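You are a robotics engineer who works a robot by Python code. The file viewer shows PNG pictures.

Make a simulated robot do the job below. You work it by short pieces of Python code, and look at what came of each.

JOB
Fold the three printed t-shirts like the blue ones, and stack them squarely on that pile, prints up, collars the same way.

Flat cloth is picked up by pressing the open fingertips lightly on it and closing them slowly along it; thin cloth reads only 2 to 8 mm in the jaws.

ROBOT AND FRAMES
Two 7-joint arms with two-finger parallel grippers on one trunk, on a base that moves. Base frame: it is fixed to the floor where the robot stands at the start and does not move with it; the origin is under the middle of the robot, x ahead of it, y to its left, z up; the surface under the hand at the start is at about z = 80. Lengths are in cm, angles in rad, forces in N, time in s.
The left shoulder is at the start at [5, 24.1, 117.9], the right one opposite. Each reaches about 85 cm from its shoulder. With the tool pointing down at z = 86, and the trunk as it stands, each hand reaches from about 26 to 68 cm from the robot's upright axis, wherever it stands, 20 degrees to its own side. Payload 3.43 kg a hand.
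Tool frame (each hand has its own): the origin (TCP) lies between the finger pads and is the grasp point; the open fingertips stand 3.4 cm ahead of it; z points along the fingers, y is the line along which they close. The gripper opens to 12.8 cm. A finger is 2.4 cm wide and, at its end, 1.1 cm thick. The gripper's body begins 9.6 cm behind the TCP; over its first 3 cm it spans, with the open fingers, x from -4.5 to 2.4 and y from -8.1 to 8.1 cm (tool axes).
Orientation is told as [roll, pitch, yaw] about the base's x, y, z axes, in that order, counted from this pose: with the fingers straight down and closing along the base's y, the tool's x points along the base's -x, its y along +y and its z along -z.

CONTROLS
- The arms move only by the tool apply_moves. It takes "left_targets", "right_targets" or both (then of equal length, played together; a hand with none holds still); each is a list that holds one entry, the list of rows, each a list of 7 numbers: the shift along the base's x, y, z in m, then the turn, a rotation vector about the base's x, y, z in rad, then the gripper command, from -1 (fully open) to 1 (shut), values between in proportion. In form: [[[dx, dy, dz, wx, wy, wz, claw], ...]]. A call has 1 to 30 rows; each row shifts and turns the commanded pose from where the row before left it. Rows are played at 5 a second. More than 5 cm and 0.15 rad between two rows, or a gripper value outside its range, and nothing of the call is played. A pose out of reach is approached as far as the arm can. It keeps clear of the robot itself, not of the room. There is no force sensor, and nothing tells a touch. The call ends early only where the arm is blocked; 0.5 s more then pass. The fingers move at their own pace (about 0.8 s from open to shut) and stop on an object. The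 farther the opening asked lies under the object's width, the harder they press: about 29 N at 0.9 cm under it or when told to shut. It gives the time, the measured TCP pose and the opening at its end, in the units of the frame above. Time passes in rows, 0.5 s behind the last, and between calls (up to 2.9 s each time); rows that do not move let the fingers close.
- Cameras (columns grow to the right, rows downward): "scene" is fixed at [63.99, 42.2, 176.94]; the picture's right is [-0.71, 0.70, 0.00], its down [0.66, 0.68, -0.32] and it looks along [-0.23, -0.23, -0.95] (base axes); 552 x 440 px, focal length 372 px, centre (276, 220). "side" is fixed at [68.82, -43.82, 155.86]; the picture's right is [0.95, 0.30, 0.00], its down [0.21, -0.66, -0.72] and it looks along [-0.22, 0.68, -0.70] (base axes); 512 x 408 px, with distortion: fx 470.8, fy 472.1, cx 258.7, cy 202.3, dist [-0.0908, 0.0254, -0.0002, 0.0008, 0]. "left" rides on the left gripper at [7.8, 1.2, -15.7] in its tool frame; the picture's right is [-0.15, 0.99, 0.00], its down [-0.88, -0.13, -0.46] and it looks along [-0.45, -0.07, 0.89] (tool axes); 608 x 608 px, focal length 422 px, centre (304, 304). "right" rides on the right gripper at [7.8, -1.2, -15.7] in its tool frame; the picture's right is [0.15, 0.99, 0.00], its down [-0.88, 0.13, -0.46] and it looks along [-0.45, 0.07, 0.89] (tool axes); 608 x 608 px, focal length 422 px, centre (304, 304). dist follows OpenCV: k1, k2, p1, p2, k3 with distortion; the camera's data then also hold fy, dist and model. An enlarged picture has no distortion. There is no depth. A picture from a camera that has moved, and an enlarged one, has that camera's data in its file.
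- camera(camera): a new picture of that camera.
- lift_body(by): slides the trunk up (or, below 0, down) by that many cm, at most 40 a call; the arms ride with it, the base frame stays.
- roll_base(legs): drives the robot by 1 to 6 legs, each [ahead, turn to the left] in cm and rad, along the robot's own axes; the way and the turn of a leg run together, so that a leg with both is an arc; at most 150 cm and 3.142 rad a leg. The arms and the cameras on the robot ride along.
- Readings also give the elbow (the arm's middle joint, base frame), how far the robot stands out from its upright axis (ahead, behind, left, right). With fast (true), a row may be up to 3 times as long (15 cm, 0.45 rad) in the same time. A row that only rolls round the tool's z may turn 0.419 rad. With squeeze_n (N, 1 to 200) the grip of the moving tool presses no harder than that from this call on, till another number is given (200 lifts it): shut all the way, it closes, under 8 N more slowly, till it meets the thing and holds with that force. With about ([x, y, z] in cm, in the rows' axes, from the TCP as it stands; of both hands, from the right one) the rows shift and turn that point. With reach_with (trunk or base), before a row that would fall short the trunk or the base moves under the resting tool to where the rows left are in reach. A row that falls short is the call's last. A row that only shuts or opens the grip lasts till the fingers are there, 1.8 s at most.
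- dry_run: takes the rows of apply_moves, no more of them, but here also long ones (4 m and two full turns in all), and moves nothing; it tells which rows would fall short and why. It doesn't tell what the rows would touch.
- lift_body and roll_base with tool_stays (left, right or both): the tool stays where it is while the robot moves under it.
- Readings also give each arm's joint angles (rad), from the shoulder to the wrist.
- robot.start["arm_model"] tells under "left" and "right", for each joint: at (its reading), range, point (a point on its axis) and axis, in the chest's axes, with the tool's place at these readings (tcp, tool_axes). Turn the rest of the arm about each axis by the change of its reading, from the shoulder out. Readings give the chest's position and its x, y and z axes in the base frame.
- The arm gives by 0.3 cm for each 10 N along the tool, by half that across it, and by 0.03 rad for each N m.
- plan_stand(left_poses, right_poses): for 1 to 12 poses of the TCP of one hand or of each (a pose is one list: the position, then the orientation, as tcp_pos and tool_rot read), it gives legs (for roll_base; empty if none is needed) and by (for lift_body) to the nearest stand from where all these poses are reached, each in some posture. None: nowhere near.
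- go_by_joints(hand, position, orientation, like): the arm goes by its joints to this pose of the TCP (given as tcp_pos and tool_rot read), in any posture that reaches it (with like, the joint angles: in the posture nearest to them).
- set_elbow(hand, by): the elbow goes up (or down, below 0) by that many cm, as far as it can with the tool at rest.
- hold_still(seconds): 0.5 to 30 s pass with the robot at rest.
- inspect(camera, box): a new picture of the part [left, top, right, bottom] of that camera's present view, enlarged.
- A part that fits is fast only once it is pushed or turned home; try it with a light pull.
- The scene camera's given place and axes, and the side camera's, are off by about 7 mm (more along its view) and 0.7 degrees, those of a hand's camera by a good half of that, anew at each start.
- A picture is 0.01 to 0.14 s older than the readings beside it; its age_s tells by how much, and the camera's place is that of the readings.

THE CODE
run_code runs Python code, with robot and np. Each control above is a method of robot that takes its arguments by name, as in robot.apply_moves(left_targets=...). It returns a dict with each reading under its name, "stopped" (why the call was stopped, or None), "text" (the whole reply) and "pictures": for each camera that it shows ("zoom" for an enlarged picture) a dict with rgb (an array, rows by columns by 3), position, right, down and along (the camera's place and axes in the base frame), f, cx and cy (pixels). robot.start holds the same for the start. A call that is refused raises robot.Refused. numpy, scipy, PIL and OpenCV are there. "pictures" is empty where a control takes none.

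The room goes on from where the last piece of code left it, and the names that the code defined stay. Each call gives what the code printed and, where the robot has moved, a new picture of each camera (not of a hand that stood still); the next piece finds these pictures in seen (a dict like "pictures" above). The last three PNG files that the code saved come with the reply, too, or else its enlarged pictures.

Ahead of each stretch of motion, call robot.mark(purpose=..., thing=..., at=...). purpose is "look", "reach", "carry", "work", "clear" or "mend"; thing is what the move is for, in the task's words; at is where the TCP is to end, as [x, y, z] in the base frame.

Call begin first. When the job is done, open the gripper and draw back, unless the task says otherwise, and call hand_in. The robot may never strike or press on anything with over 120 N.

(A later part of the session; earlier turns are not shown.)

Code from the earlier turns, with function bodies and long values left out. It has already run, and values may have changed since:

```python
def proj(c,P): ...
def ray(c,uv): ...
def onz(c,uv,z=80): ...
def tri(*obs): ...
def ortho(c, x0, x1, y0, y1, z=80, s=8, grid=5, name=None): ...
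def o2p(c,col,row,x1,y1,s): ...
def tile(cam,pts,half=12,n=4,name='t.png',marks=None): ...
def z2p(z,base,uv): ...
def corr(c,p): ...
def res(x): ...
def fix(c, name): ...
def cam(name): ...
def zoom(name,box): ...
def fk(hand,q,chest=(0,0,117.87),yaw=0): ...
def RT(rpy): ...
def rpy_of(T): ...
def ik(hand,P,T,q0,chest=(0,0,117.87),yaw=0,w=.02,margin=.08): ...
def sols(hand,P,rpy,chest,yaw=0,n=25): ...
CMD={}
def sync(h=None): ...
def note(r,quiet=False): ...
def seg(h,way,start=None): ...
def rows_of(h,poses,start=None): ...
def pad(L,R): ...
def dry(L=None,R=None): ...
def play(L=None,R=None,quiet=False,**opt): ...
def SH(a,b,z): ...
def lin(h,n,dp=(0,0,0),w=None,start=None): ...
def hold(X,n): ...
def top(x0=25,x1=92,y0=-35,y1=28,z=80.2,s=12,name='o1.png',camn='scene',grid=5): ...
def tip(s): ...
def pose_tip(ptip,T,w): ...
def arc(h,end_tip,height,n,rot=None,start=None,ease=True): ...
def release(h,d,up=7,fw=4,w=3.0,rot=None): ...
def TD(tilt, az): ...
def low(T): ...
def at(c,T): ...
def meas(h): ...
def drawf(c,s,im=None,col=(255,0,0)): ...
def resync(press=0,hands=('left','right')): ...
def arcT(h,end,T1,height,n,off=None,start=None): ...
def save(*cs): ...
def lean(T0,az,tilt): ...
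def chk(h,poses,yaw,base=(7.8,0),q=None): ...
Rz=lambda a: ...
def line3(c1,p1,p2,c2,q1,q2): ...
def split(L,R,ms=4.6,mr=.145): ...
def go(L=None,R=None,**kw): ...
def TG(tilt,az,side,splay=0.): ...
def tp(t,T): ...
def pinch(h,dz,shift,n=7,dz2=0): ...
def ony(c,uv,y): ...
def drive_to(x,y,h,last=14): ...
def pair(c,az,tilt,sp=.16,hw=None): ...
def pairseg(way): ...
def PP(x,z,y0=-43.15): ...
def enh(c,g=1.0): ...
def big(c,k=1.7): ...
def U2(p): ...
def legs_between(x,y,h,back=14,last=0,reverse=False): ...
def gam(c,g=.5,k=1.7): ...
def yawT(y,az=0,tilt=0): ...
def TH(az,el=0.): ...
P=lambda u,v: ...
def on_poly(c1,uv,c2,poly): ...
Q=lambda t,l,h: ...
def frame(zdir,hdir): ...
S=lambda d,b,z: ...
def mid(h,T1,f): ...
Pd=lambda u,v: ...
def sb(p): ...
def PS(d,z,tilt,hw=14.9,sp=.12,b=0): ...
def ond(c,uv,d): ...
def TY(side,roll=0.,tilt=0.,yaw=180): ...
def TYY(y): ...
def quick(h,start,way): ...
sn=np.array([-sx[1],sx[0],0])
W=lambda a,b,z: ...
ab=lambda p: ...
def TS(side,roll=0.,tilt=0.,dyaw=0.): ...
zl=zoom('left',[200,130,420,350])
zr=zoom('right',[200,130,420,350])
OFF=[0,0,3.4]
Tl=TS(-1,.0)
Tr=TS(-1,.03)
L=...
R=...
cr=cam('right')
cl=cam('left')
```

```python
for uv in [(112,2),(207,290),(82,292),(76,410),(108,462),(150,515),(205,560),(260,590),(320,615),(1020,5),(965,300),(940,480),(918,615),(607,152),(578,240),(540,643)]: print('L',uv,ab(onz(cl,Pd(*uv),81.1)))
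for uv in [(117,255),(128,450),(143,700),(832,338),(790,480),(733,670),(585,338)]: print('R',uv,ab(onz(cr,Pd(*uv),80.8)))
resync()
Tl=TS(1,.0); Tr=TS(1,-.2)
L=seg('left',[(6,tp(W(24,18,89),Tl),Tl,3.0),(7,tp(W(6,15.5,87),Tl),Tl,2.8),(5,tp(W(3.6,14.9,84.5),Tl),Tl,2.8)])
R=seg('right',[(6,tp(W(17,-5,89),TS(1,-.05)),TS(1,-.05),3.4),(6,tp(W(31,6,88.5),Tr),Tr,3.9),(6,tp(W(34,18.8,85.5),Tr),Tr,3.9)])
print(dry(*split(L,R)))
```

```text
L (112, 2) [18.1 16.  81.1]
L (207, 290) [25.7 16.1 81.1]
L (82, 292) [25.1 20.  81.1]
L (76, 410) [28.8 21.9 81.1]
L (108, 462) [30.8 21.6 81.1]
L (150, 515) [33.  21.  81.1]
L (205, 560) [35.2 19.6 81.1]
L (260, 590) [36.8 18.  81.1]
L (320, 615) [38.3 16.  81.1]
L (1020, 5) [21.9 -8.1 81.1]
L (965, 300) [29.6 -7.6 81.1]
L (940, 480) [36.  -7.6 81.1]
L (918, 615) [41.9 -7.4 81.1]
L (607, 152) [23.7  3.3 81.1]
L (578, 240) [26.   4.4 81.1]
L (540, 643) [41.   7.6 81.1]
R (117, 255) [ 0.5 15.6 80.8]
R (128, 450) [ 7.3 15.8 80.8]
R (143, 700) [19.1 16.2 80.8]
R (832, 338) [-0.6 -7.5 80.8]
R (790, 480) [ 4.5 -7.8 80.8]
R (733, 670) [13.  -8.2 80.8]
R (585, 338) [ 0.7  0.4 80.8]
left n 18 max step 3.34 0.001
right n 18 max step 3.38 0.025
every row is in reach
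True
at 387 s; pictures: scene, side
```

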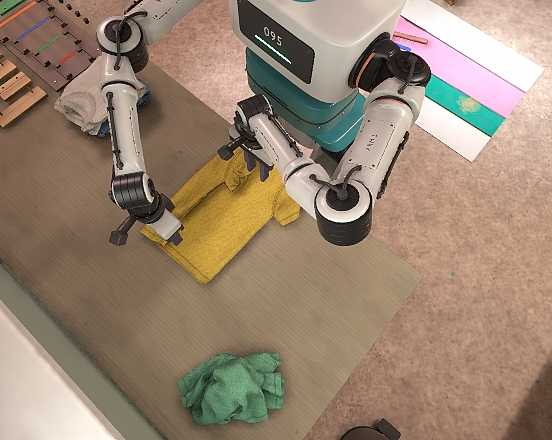

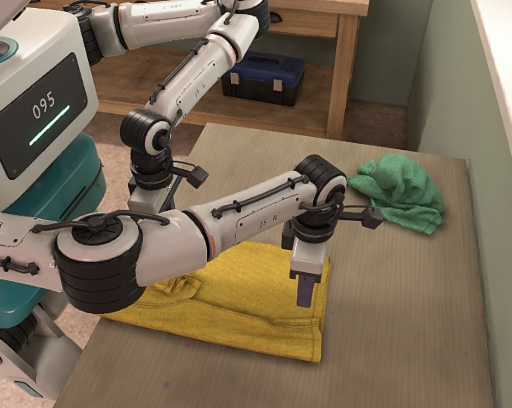

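```python
Tr=TS(1,-.22)
L=seg('left',[(6,tp(W(24,18,89),Tl),Tl,3.0),(7,tp(W(6,15.5,86),Tl),Tl,2.8),(4,tp(W(3.7,14.85,82.8),Tl),Tl,2.8),(4,tp(W(3.7,14.85,80.4),Tl),Tl,2.8)])
R=seg('right',[(6,tp(W(17,-5,89),TS(1,-.05)),TS(1,-.05),3.4),(6,tp(W(30,7,88),Tr),Tr,4.0),(5,tp(W(32.3,19.2,84.6),Tr),Tr,4.0),(4,tp(W(32.3,19.5,81.4),Tr),Tr,4.0)])
robot.mark(purpose='reach',thing='left side of the yellow t-shirt',at=list(L[-1]['p'].round(1)))
r=go(L,R)
print(ab(tip(meas('left'))),ab(tip(meas('right'))))
cr=cam('right'); cl=cam('left'); save(big(cl),big(cr))
```

```text
left n 21 max step 3.33 0.001
right n 21 max step 3.4 0.028
every row is in reach
t 391.2 stop None base [8.36, 0.69, 0.031] chest [7.91, 0.65, 117.47]
  left [60.77, 18.27, 83.72] [-0.005, 0.004, -3.05] open 2.92 | cmd [60.89 18.38 83.8 ] q [ 1.6   0.46 -1.95  1.35  1.68 -1.22 -2.21]
  right [31.89, 19.59, 84.75] [-0.223, 0.0, -3.047] open 3.94 | cmd [32.05 19.53 84.72] q [ 1.52 -0.25 -1.85  1.7   1.4  -1.1  -1.2 ]
[ 3.8 14.8 80.3] [32.5 19.6 81.4]
at 391 s; pictures: scene, right, left, side, p0.png, p1.png
```

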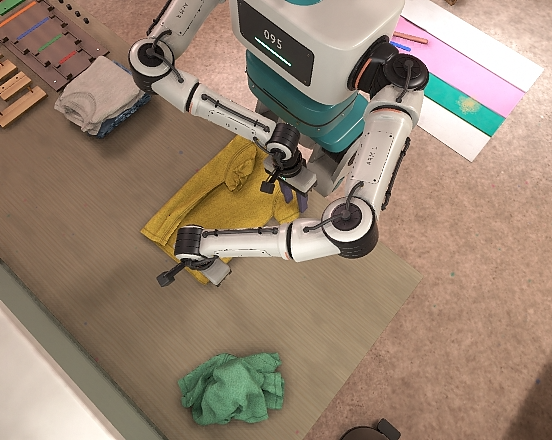

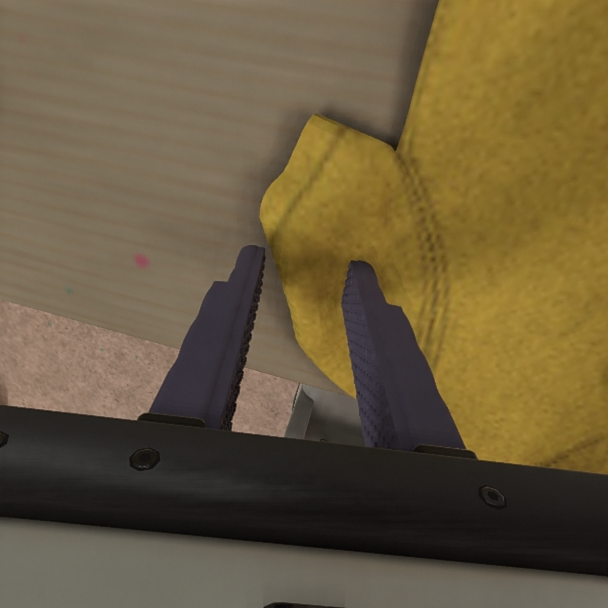

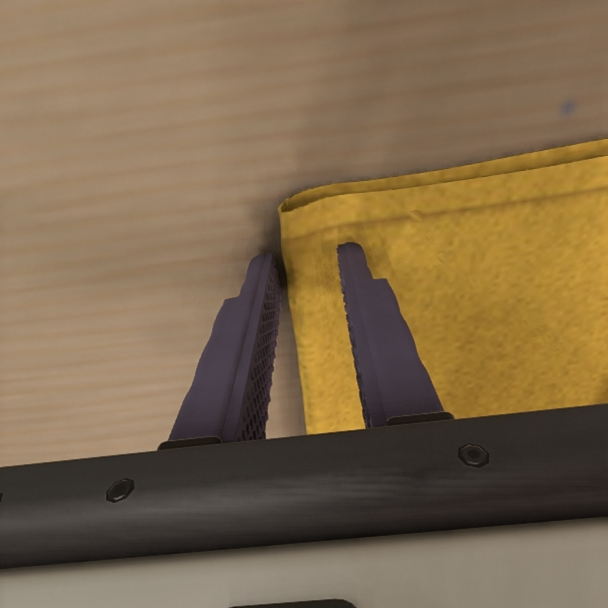

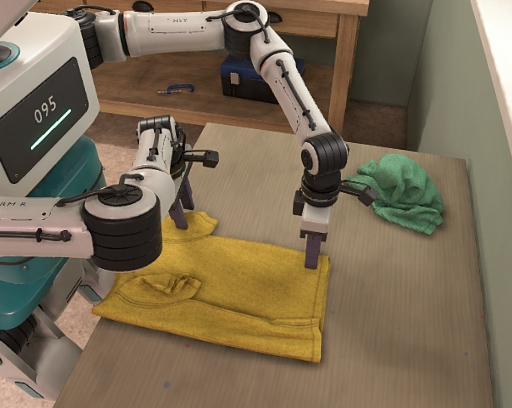

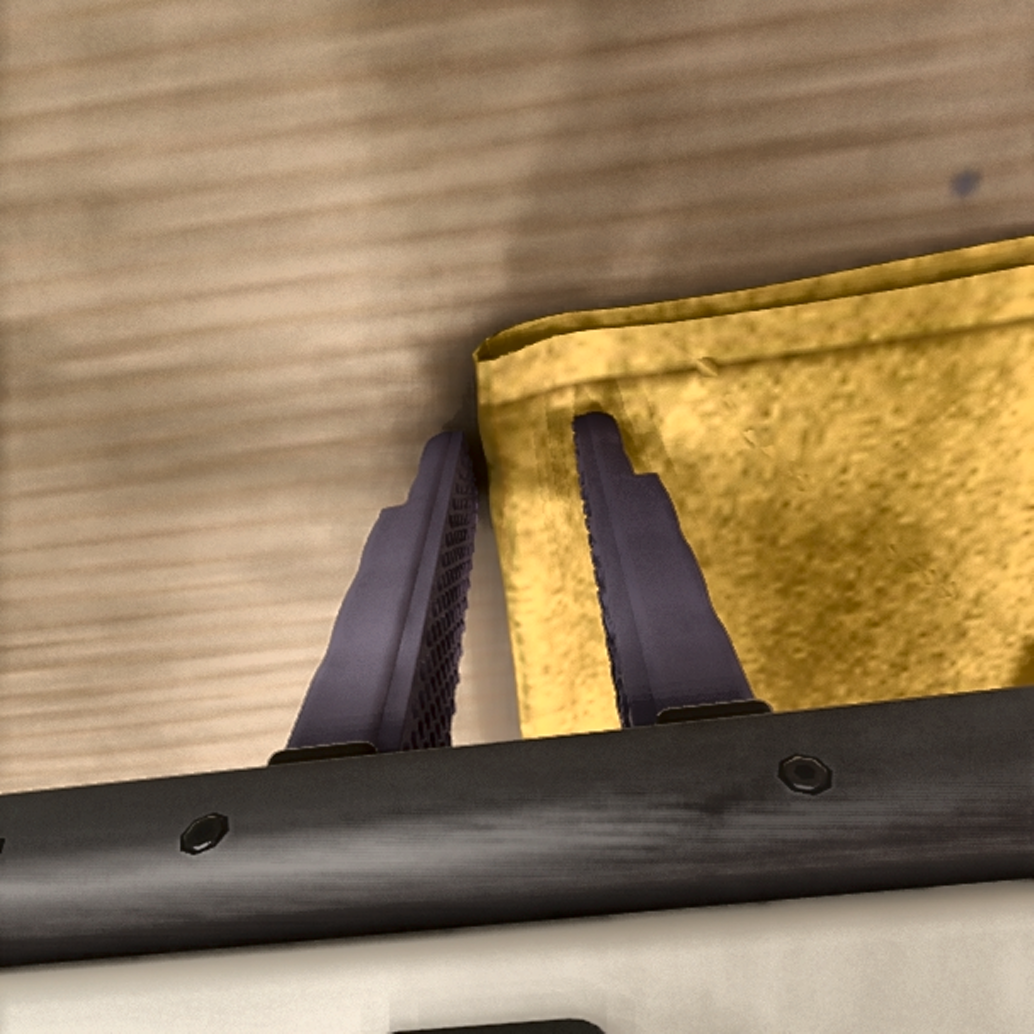

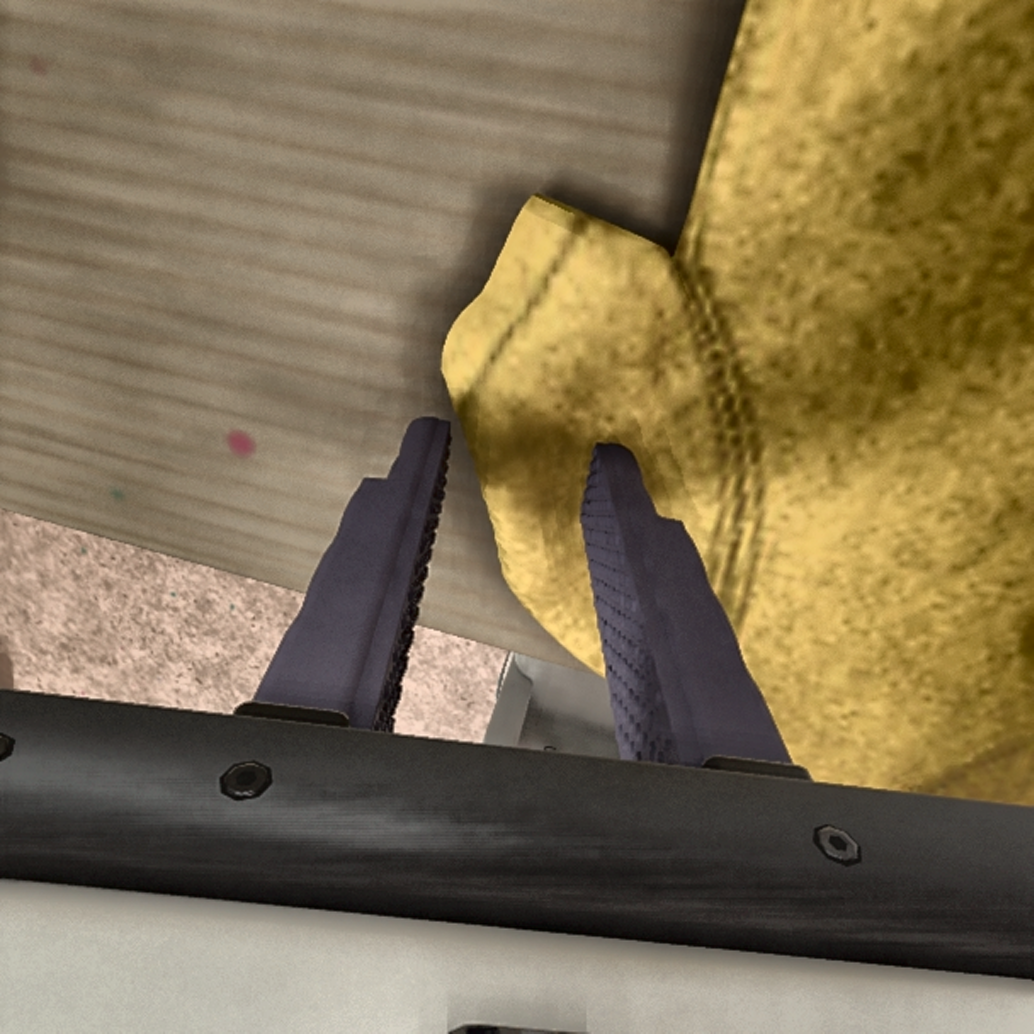

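```python
resync()
L=pinch('left',-.27,-sn*1.3,n=7); R=pinch('right',-.5,-sn*1.75,n=7,dz2=-.42)
r=go(L,R)
print(ab(tip(meas('left'))),ab(tip(meas('right'))))
zl=zoom('left',[200,130,420,350]); zr=zoom('right',[200,100,420,350]); save(gam(zl,.9,1.5),gam(zr,.7,1.5))
```

```text
left n 11 max step 0.19 0.0
right n 11 max step 0.26 0.0
every row is in reach
t 393.5 stop None base [8.36, 0.69, 0.031] chest [7.87, 0.65, 117.47]
  left [60.75, 17.06, 83.68] [-0.009, -0.003, -3.049] open 0.34 | cmd [60.89 16.98 83.45] q [ 1.59  0.42 -1.94  1.32  1.68 -1.23 -2.19]
  right [32.26, 17.76, 84.05] [-0.223, -0.002, -3.048] open 0.32 | cmd [32.06 17.85 83.83] q [ 1.52 -0.2  -1.87  1.76  1.38 -1.09 -1.19]
[ 4.  13.6 80.3] [32.3 17.7 80.7]
at 394 s; pictures: scene, right, left, side, p0.png, p1.png
```

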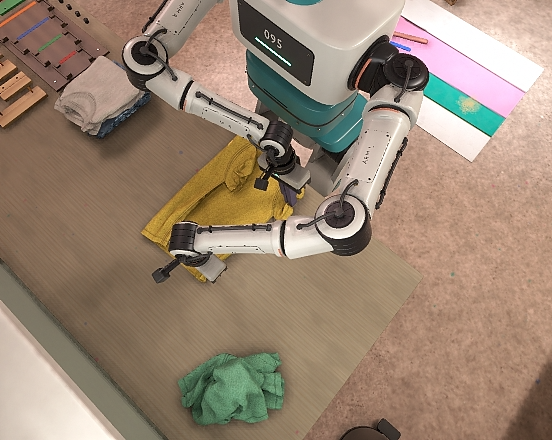

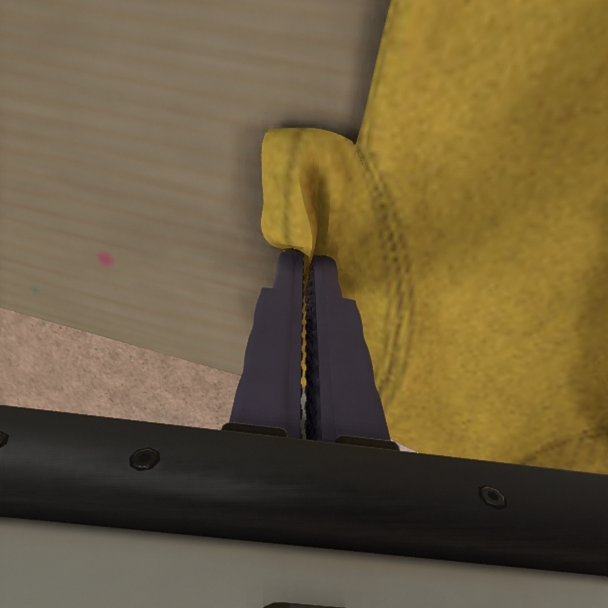

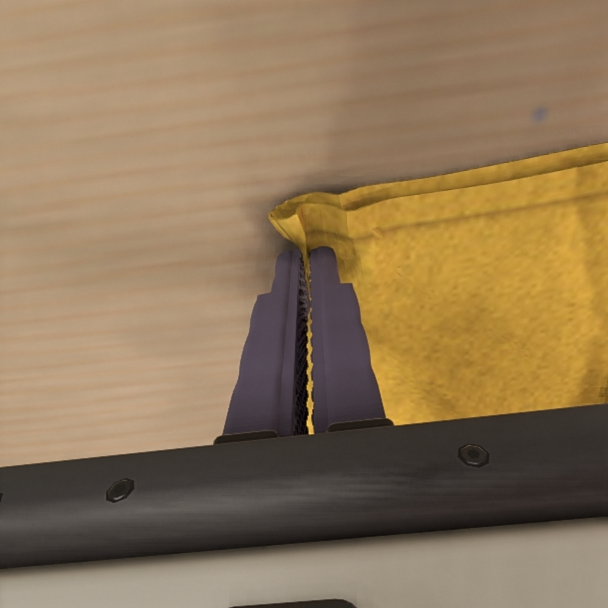

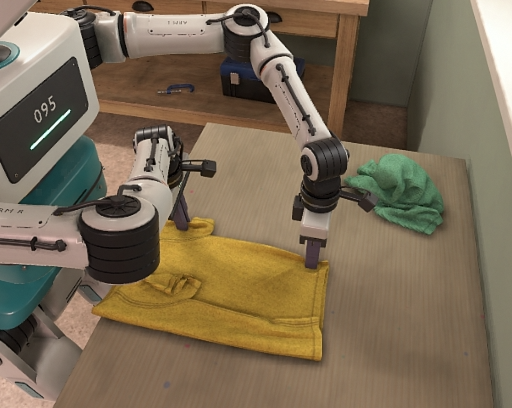

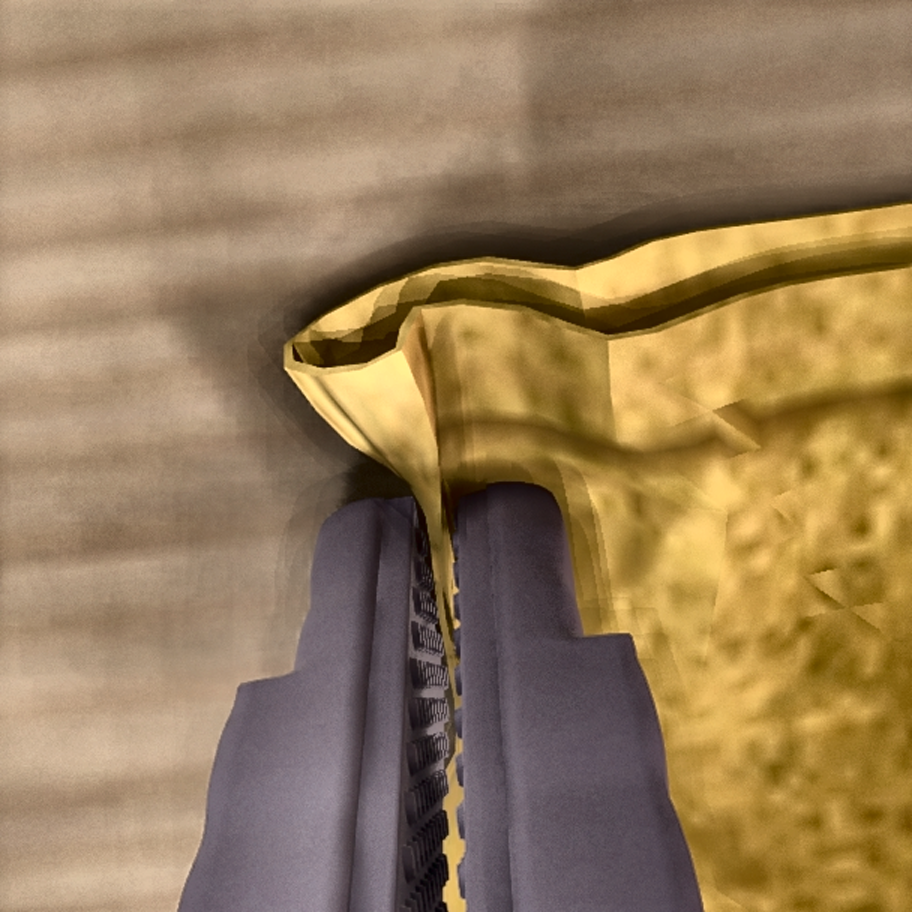

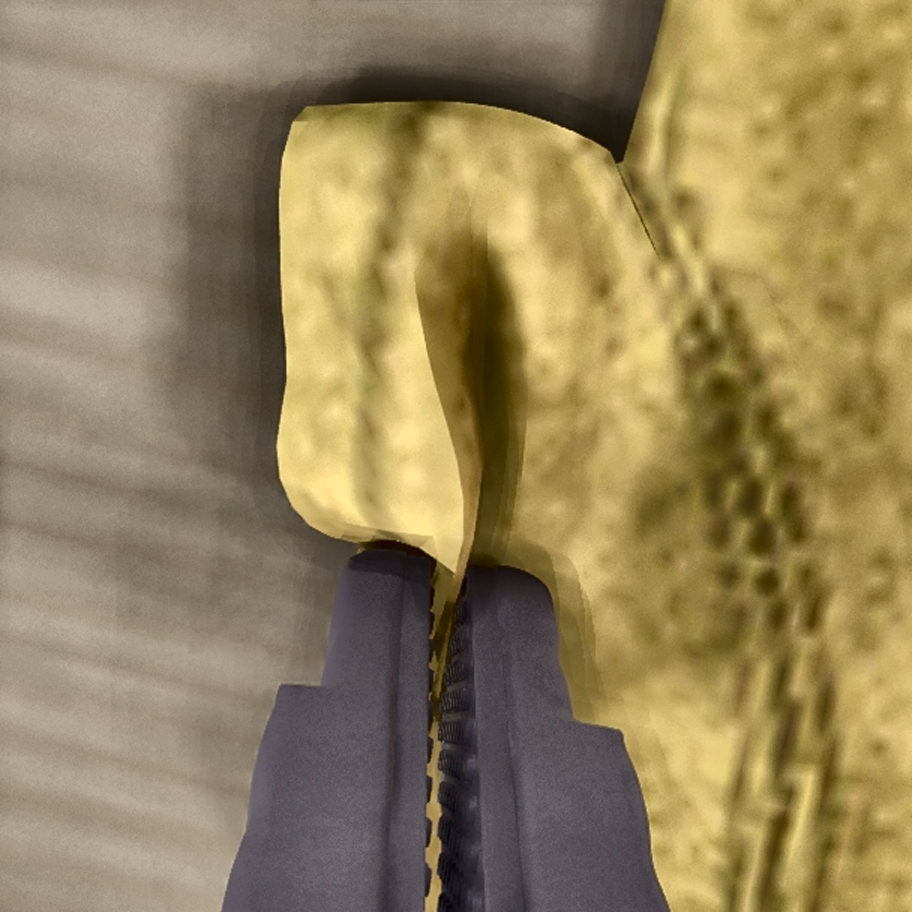

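```python
resync(); CMD['left']['w']=0; CMD['right']['w']=0
L=arcT('left',W(3.9,6.9,81.7),TS(1,-.15),2.8,13,OFF); R=arcT('right',W(32.2,3.4,83.2),TS(1,-.35),5.3,13,OFF)
robot.mark(purpose='work',thing='yellow t-shirt (fold the left side in)',at=list(L[-1]['p'].round(1)))
r=go(L,R)
cr=cam('right'); cl=cam('left'); top(12,72,-30,32,81,14,'o1.png'); save(big(cl),big(cr))
```

```text
left n 13 max step 0.84 0.011
right n 13 max step 1.63 0.01
every row is in reach
t 396.6 stop None base [8.36, 0.69, 0.031] chest [7.95, 0.74, 117.71]
  left [61.74, 9.96, 84.9] [-0.144, 0.001, -3.047] open 0.31 | cmd [61.51  9.94 85.06] q [ 1.59  0.12 -1.95  1.11  1.69 -1.37 -2.11]
  right [33.7, 3.21, 86.21] [-0.346, 0.006, -3.044] open 0.32 | cmd [33.73  3.09 86.39] q [ 1.55  0.39 -1.92  2.28  1.2  -0.99 -1.24]
at 397 s; pictures: scene, right, left, side, o1.png, p0.png, p1.png
```

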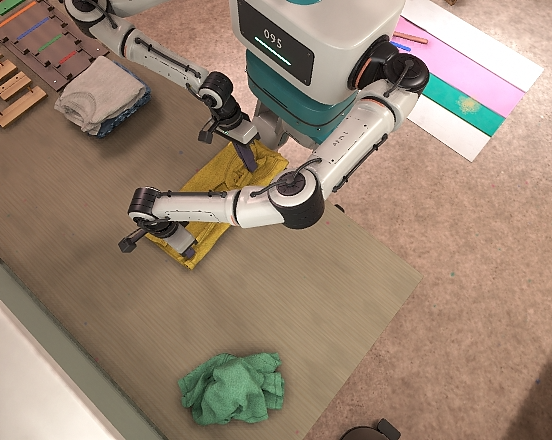

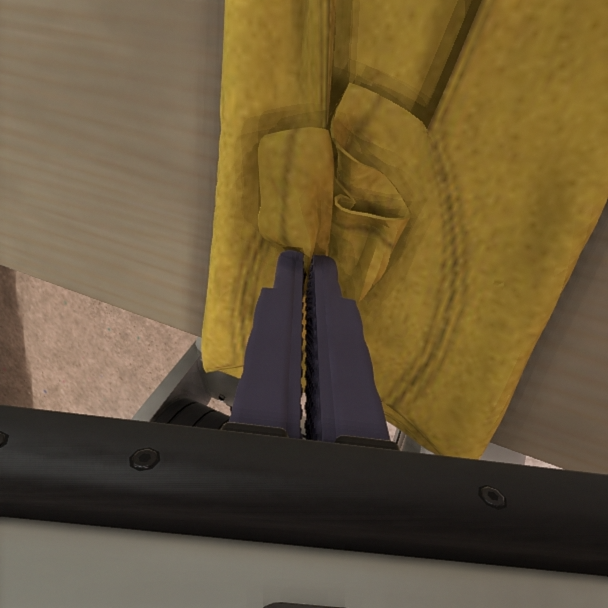

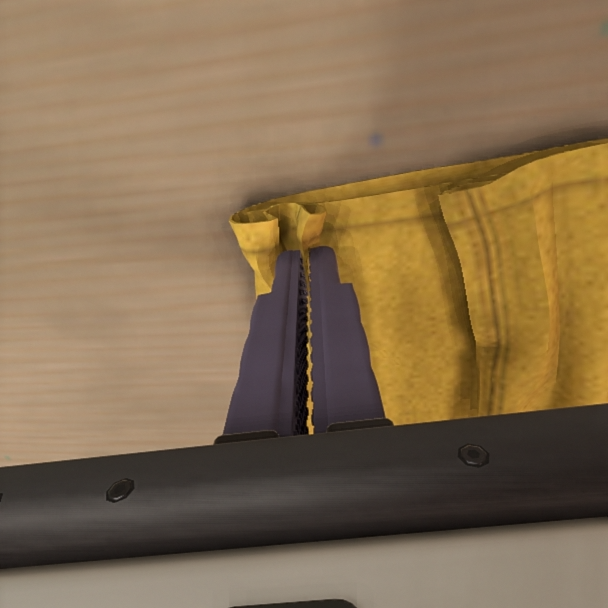

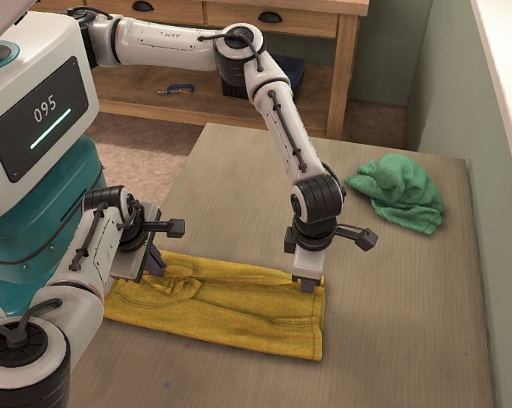

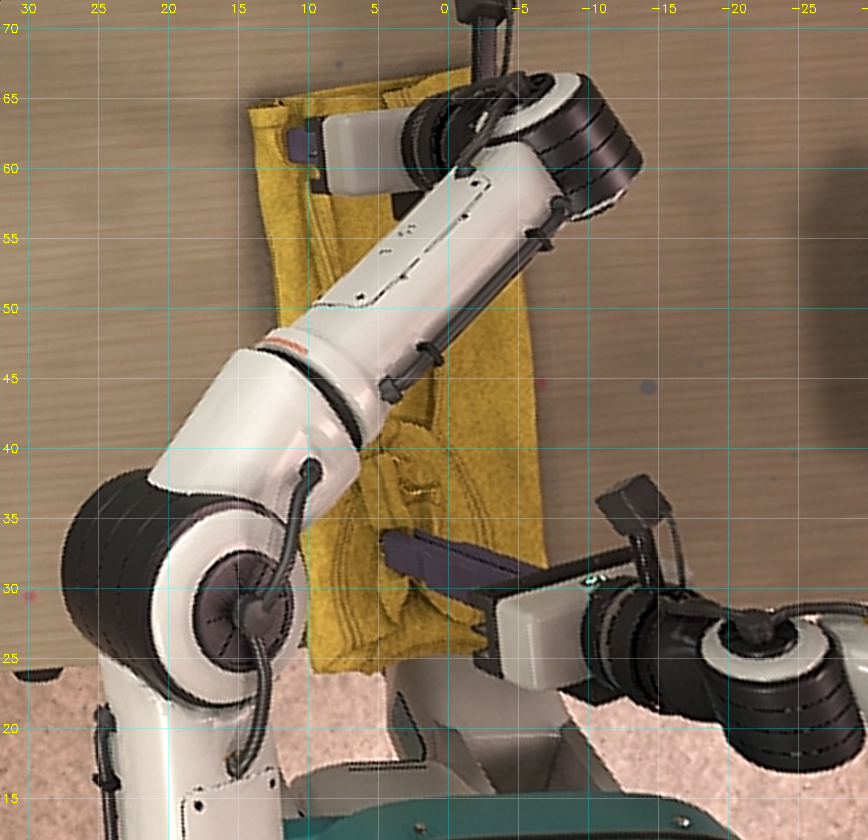

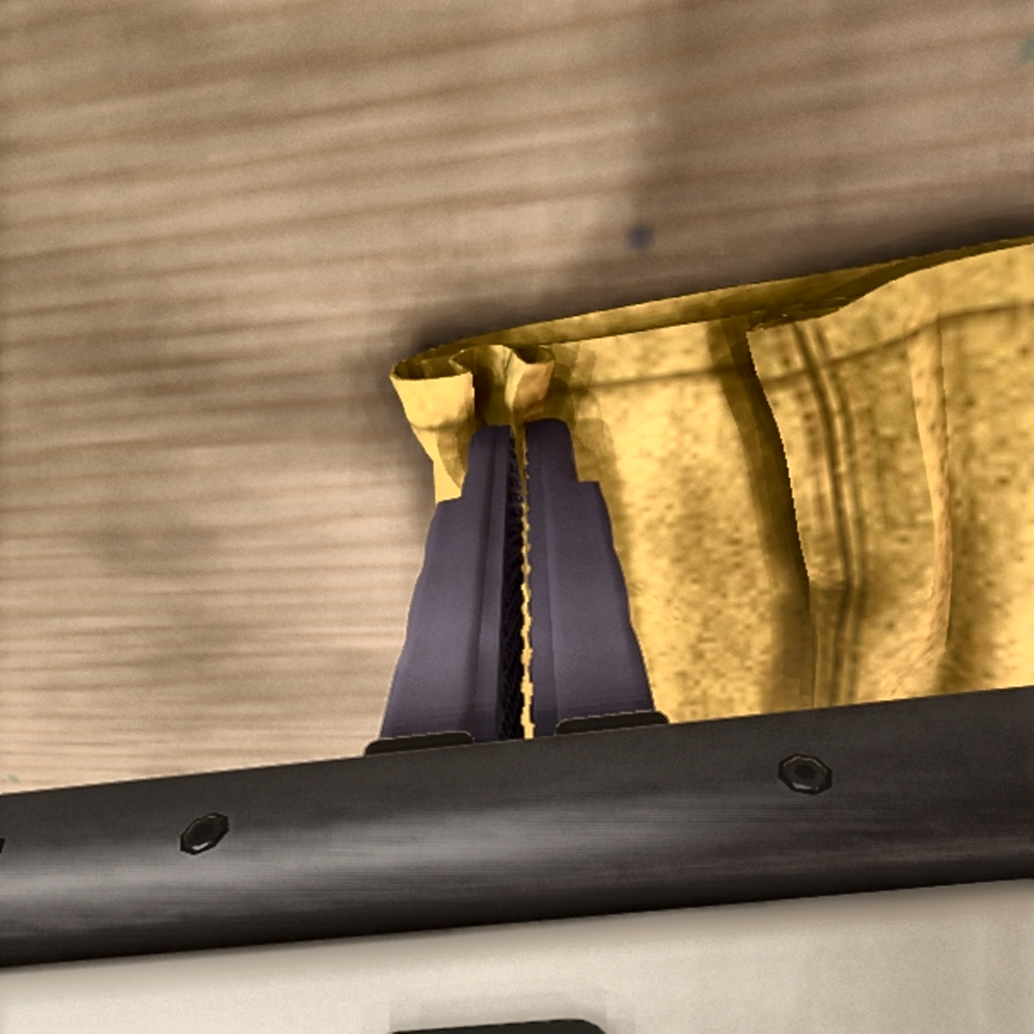

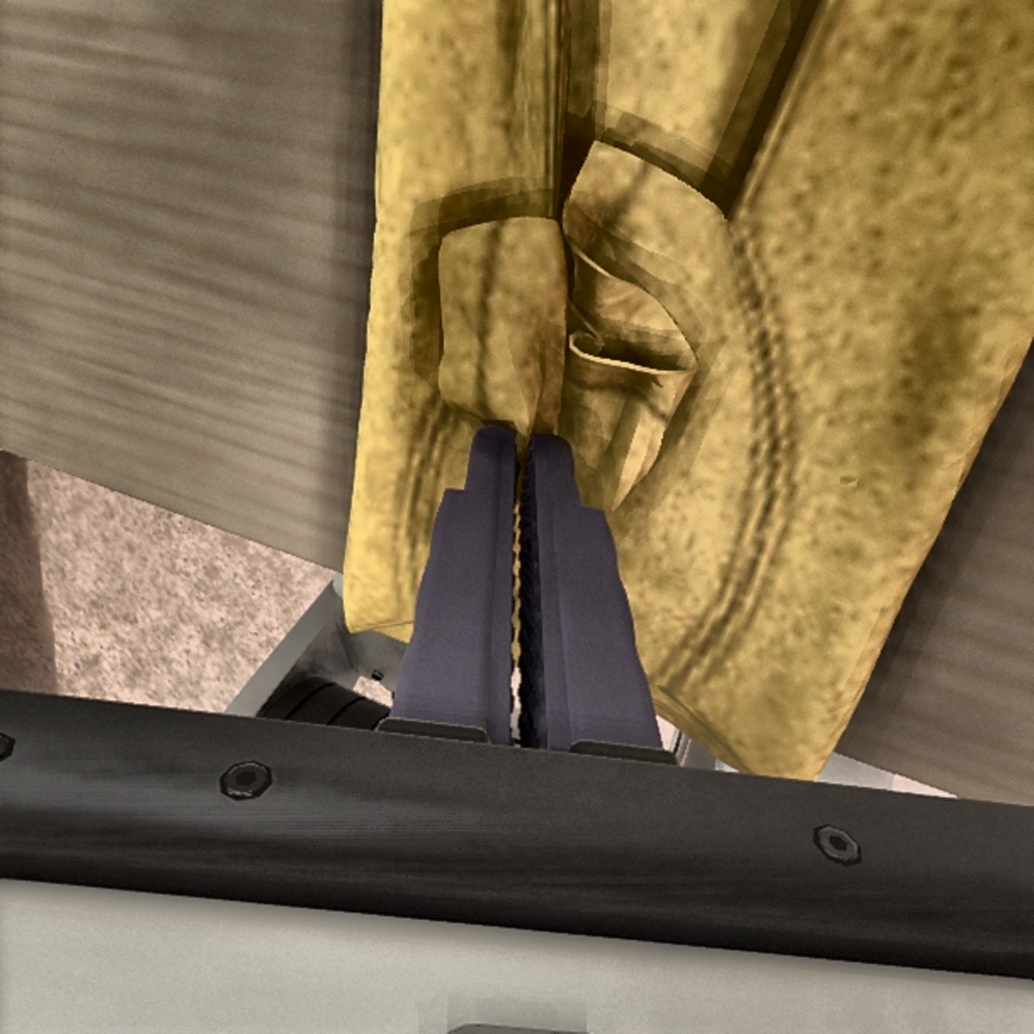

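```python
resync(); CMD['left']['w']=0; CMD['right']['w']=0
Tl=TS(1,.03); Tr=TS(1,0)
L=seg('left',[(3,tp(W(3.8,5.5,81.6),TS(1,-.1)),TS(1,-.1),0),(4,tp(W(3.8,4.7,81.5),Tl),Tl,2.4),(6,tp(W(3.8,1.0,81.6),Tl),Tl,2.4),(4,tp(W(3.8,1.0,86),Tl),Tl,3.2)])
R=seg('right',[(4,tp(W(31.7,3.9,83.1),TS(1,-.1)),TS(1,-.1),3.5),(3,tp(W(31.2,2.0,82.8),Tr),Tr,3.5),(6,tp(W(30.8,-4.0,82.6),Tr),Tr,3.5),(4,tp(W(30.5,-5.5,87),Tr),Tr,3.5)])
r=go(L,R)
cr=cam('right'); cl=cam('left'); top(12,72,-30,32,81,14,'o1.png'); save(big(cl),big(cr))
```

```text
left n 17 max step 1.54 0.032
right n 17 max step 1.58 0.062
every row is in reach
t 400.6 stop None base [8.36, 0.69, 0.031] chest [7.98, 0.73, 117.74]
  left [62.08, 4.73, 89.27] [0.028, -0.004, -3.045] open 3.16 | cmd [62.11  4.68 89.4 ] q [ 1.63  0.13 -1.85  1.12  1.76 -1.33 -2.11]
  right [36.11, -4.61, 90.35] [-0.004, -0.001, -3.045] open 3.51 | cmd [36.17 -4.45 90.4 ] q [ 1.77  0.4  -1.88  2.27  1.56 -1.27 -1.36]
at 401 s; pictures: scene, right, left, side, o1.png, p0.png, p1.png
```

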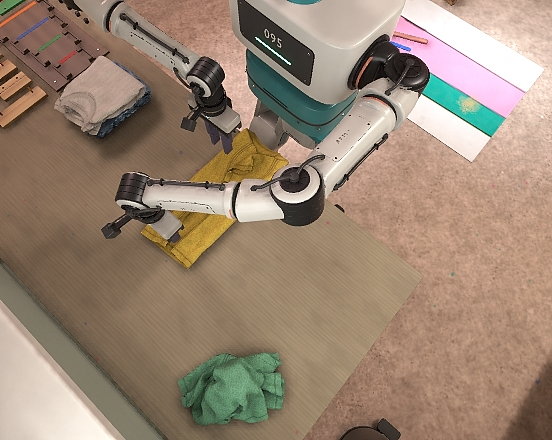

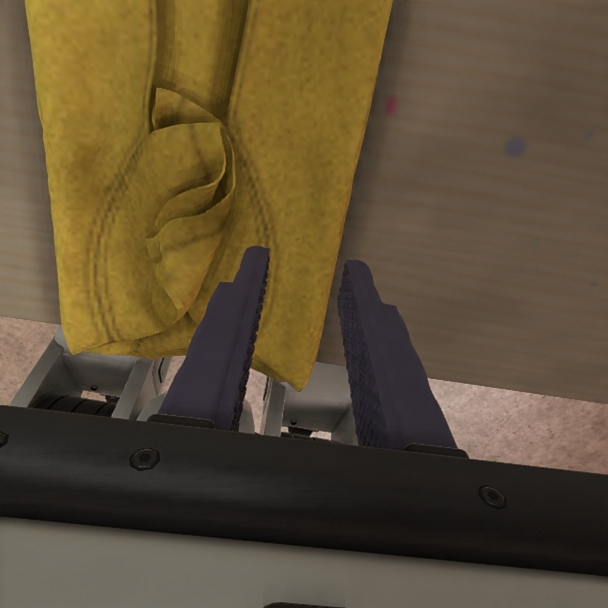

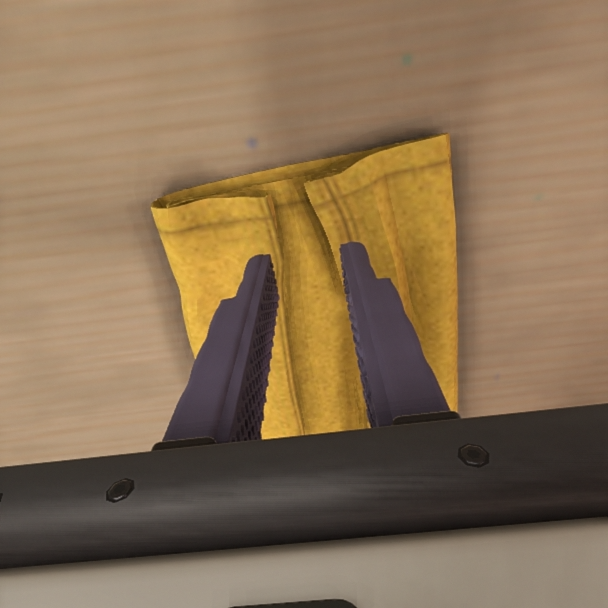

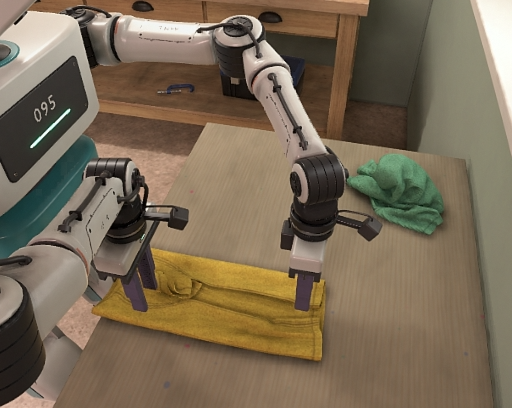

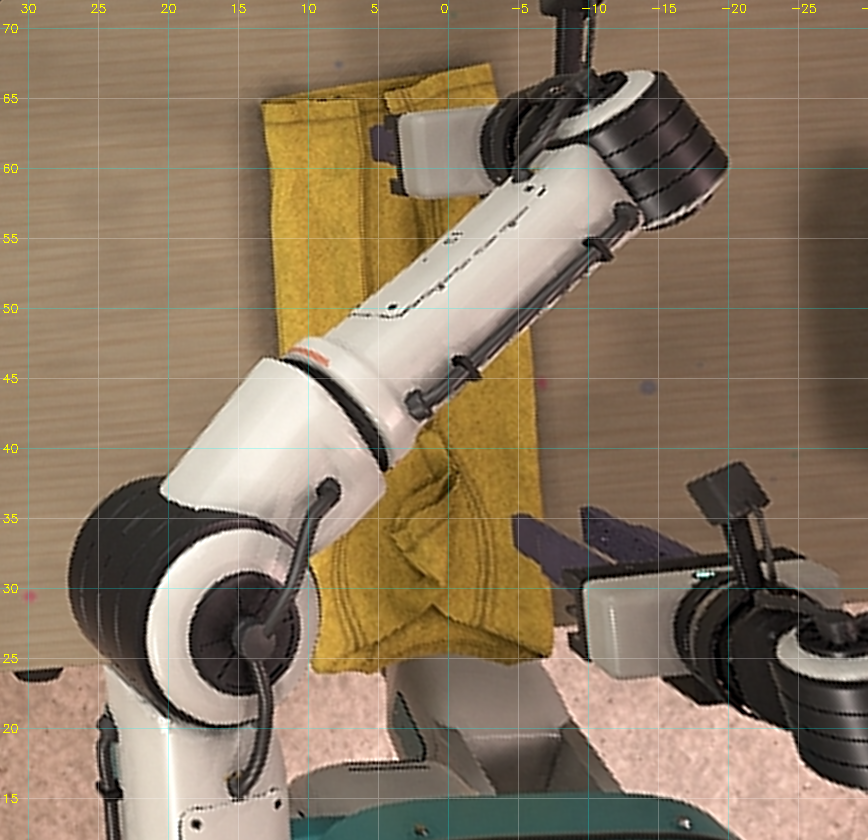

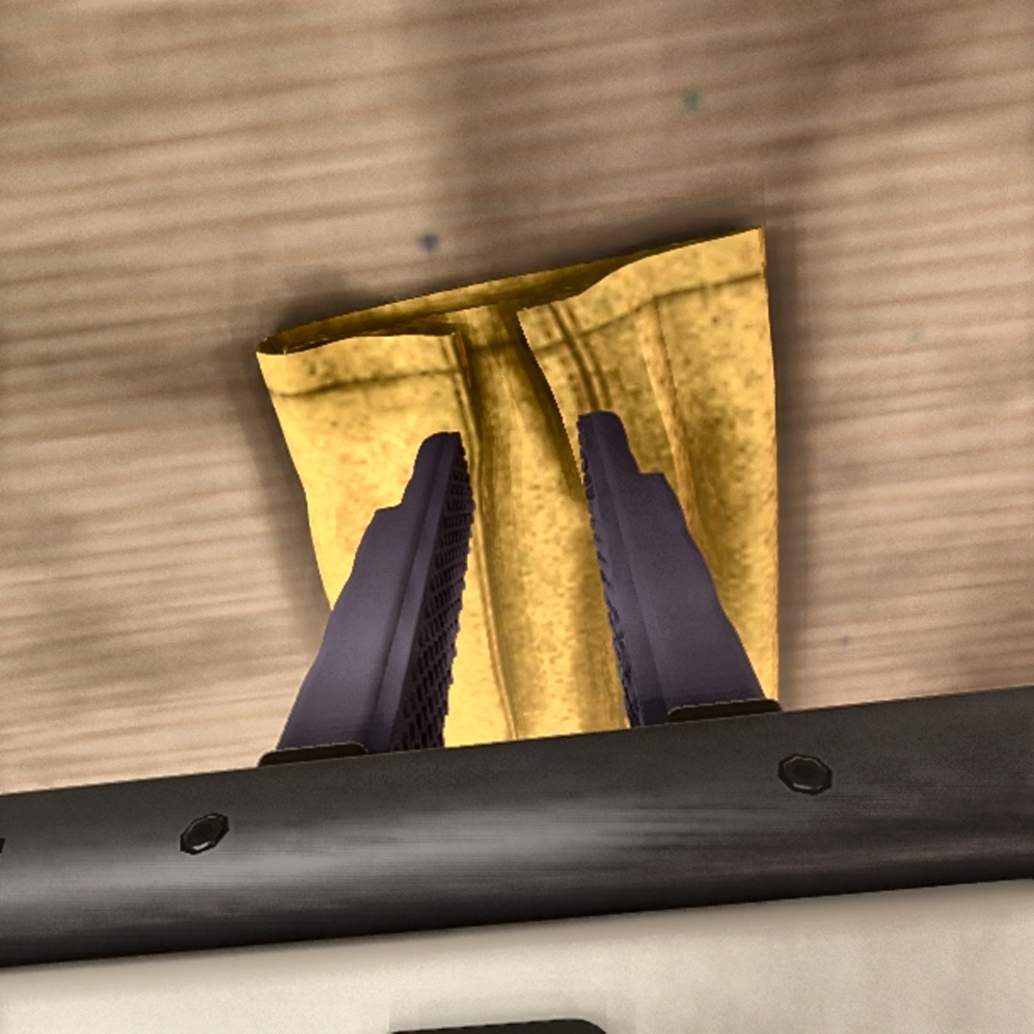

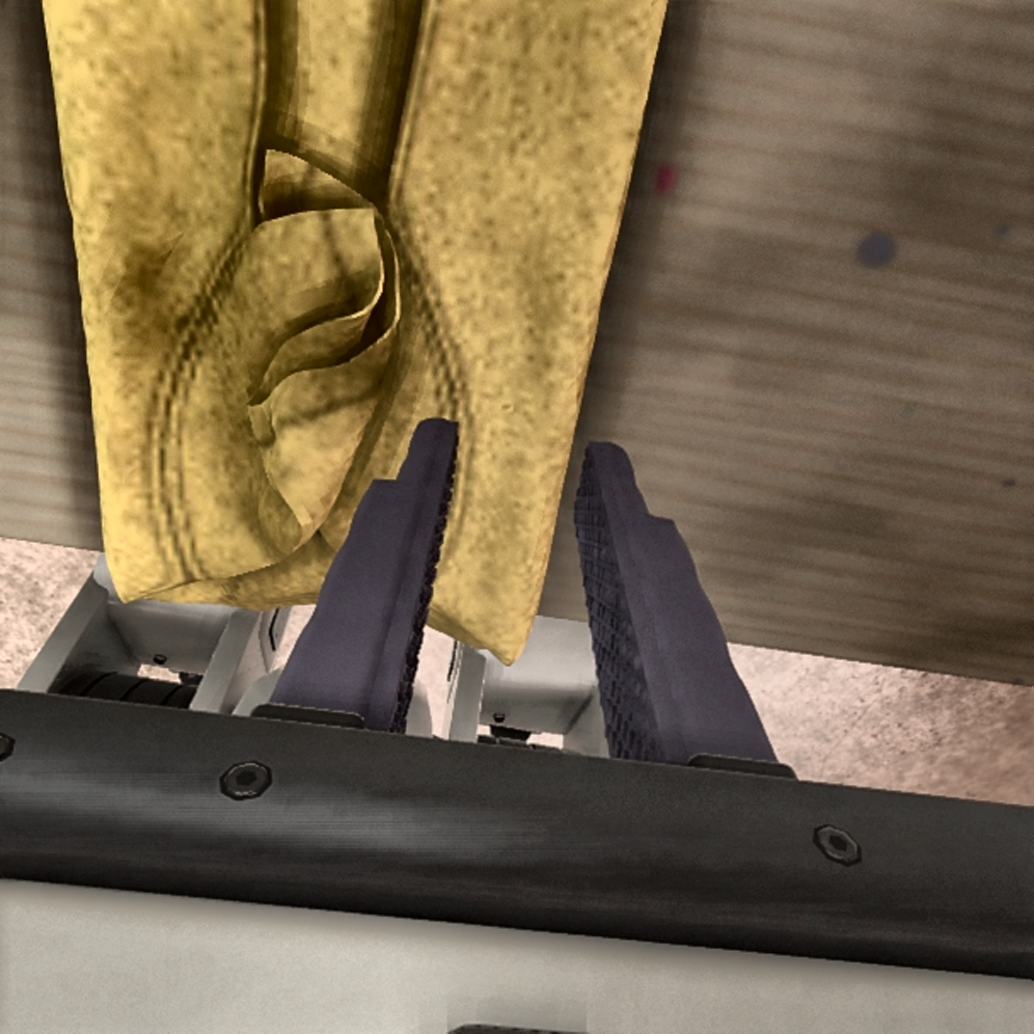

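```python
zd=zoom('side',[85,235,215,335]); zr=zoom('right',[20,60,340,400]); zs=zoom('scene',[205,115,300,190])
save(gam(zd,.8),gam(zr,.7,1.5),gam(zs,.9))
for uv in [(257,352),(270,338),(762,228),(300,480),(775,400),(778,690),(455,335),(520,312)]: print(uv,ab(onz(cl,Pd(*uv),80.9)))
```

```text
(257, 352) [ 0.7  9.2 80.9]
(270, 338) [ 0.3  8.7 80.9]
(762, 228) [-0.6 -7.2 80.9]
(300, 480) [ 5.4  9.2 80.9]
(775, 400) [ 5.  -7.7 80.9]
(778, 690) [18.  -8.1 80.9]
(455, 335) [ 1.1  2.7 80.9]
(520, 312) [ 0.7  0.5 80.9]
at 401 s; pictures: p0.png, p1.png, p2.png
```

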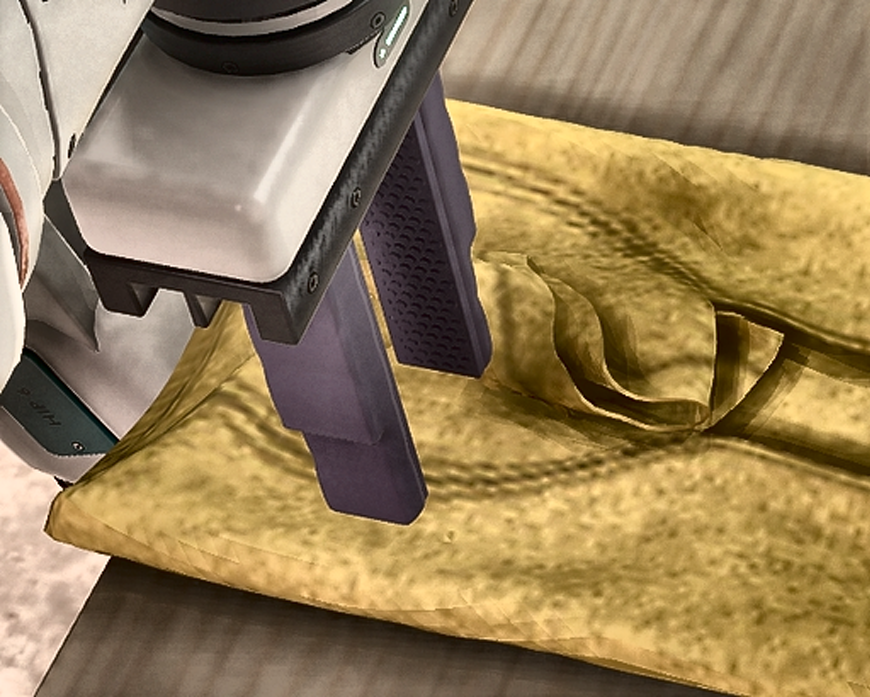

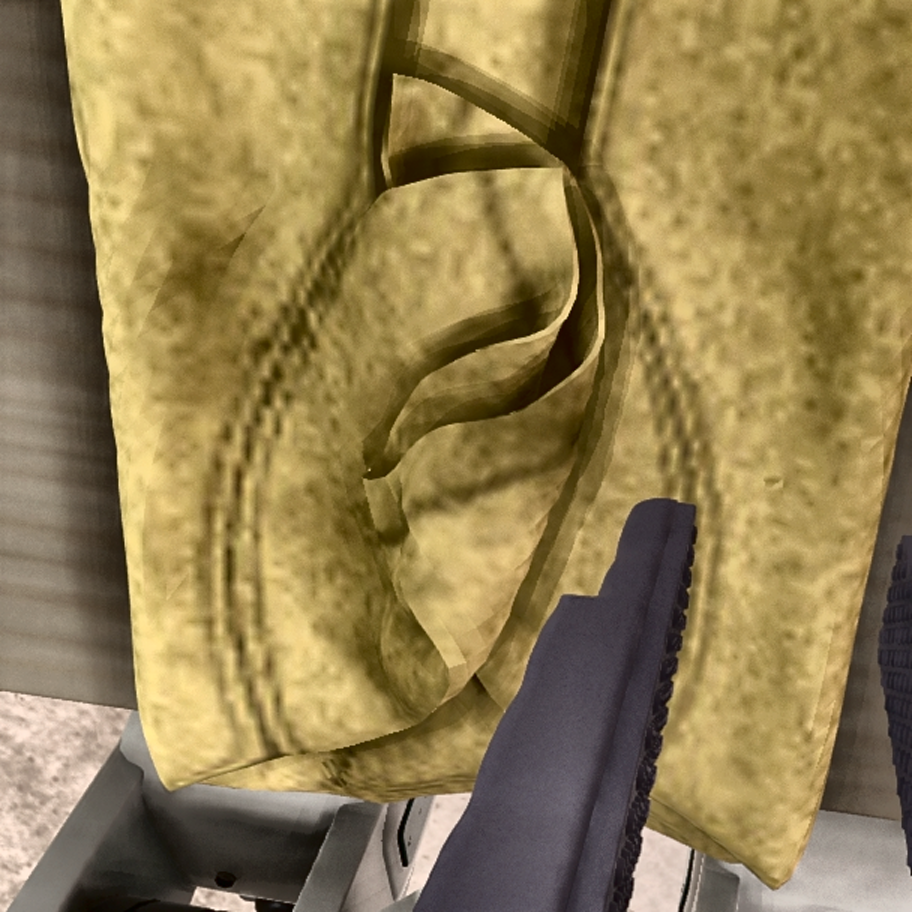

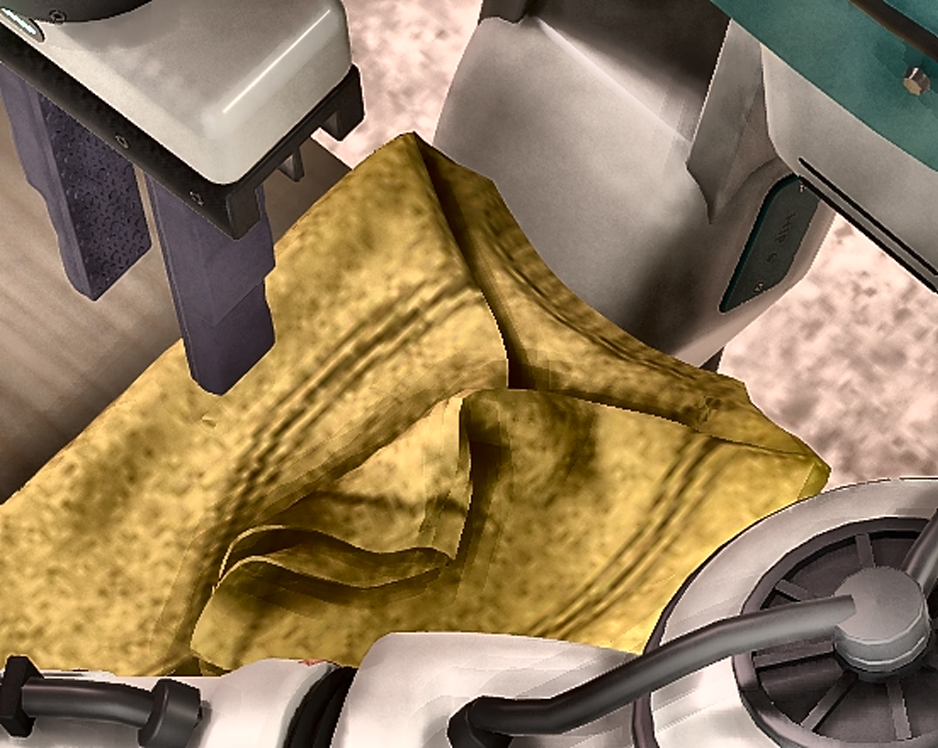

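```python
for n_,a,b in [('cuff tip',(zr,P(368,473)),(zs,Pd(452,558))),('cuff tip2',(zr,P(368,473)),(zd,Pd(527,256))),('fold',(zr,P(465,665)),(zs,Pd(468,395))),('R shoulder',(zr,P(778,888)),(zs,Pd(412,133))),('L shoulder',(zr,P(172,790)),(zs,Pd(830,468))),('cuff low',(zr,P(563,168)),(zd,Pd(705,408))),('L collar tip',(zr,P(375,800)),(zs,Pd(742,383)))]:
    p,e=tri(a,b); print(n_,ab(p),p.round(1),e)
for z in (79,80,81): print(z,ab(onz(zs,Pd(495,180),z)),ab(onz(zs,Pd(742,383),z)))
print('edge',ab([26-.074*1,1,0]))
```

```text
cuff tip [31.5  3.5 82.1] [34.3  4.4 82.1] [0.12, 0.12]
cuff tip2 [31.2  3.3 82.8] [34.6  4.2 82.8] [0.14, 0.14]
fold [35.2  1.  83.5] [30.9  1.6 83.5] [0.15, 0.15]
R shoulder [41.6 -7.  81.4] [25.2 -7.  81.4] [0.03, 0.03]
L shoulder [41.6  9.3 80.5] [23.7  9.3 80.5] [0.02, 0.02]
cuff low [24.7 -0.3 82.3] [41.4  1.3 82.3] [0.07, 0.07]
L collar tip [43.1  4.8 78. ] [22.7  4.6 78. ] [0.1, 0.1]
79 [43.2 -5.2 79. ] [42.7  5.1 79. ]
80 [42.7 -4.7 80. ] [42.3  5.4 80. ]
81 [42.3 -4.3 81. ] [41.8  5.8 81. ]
edge [40.2  0.9  0. ]
at 401 s; pictures: none, as the robot has not moved
```

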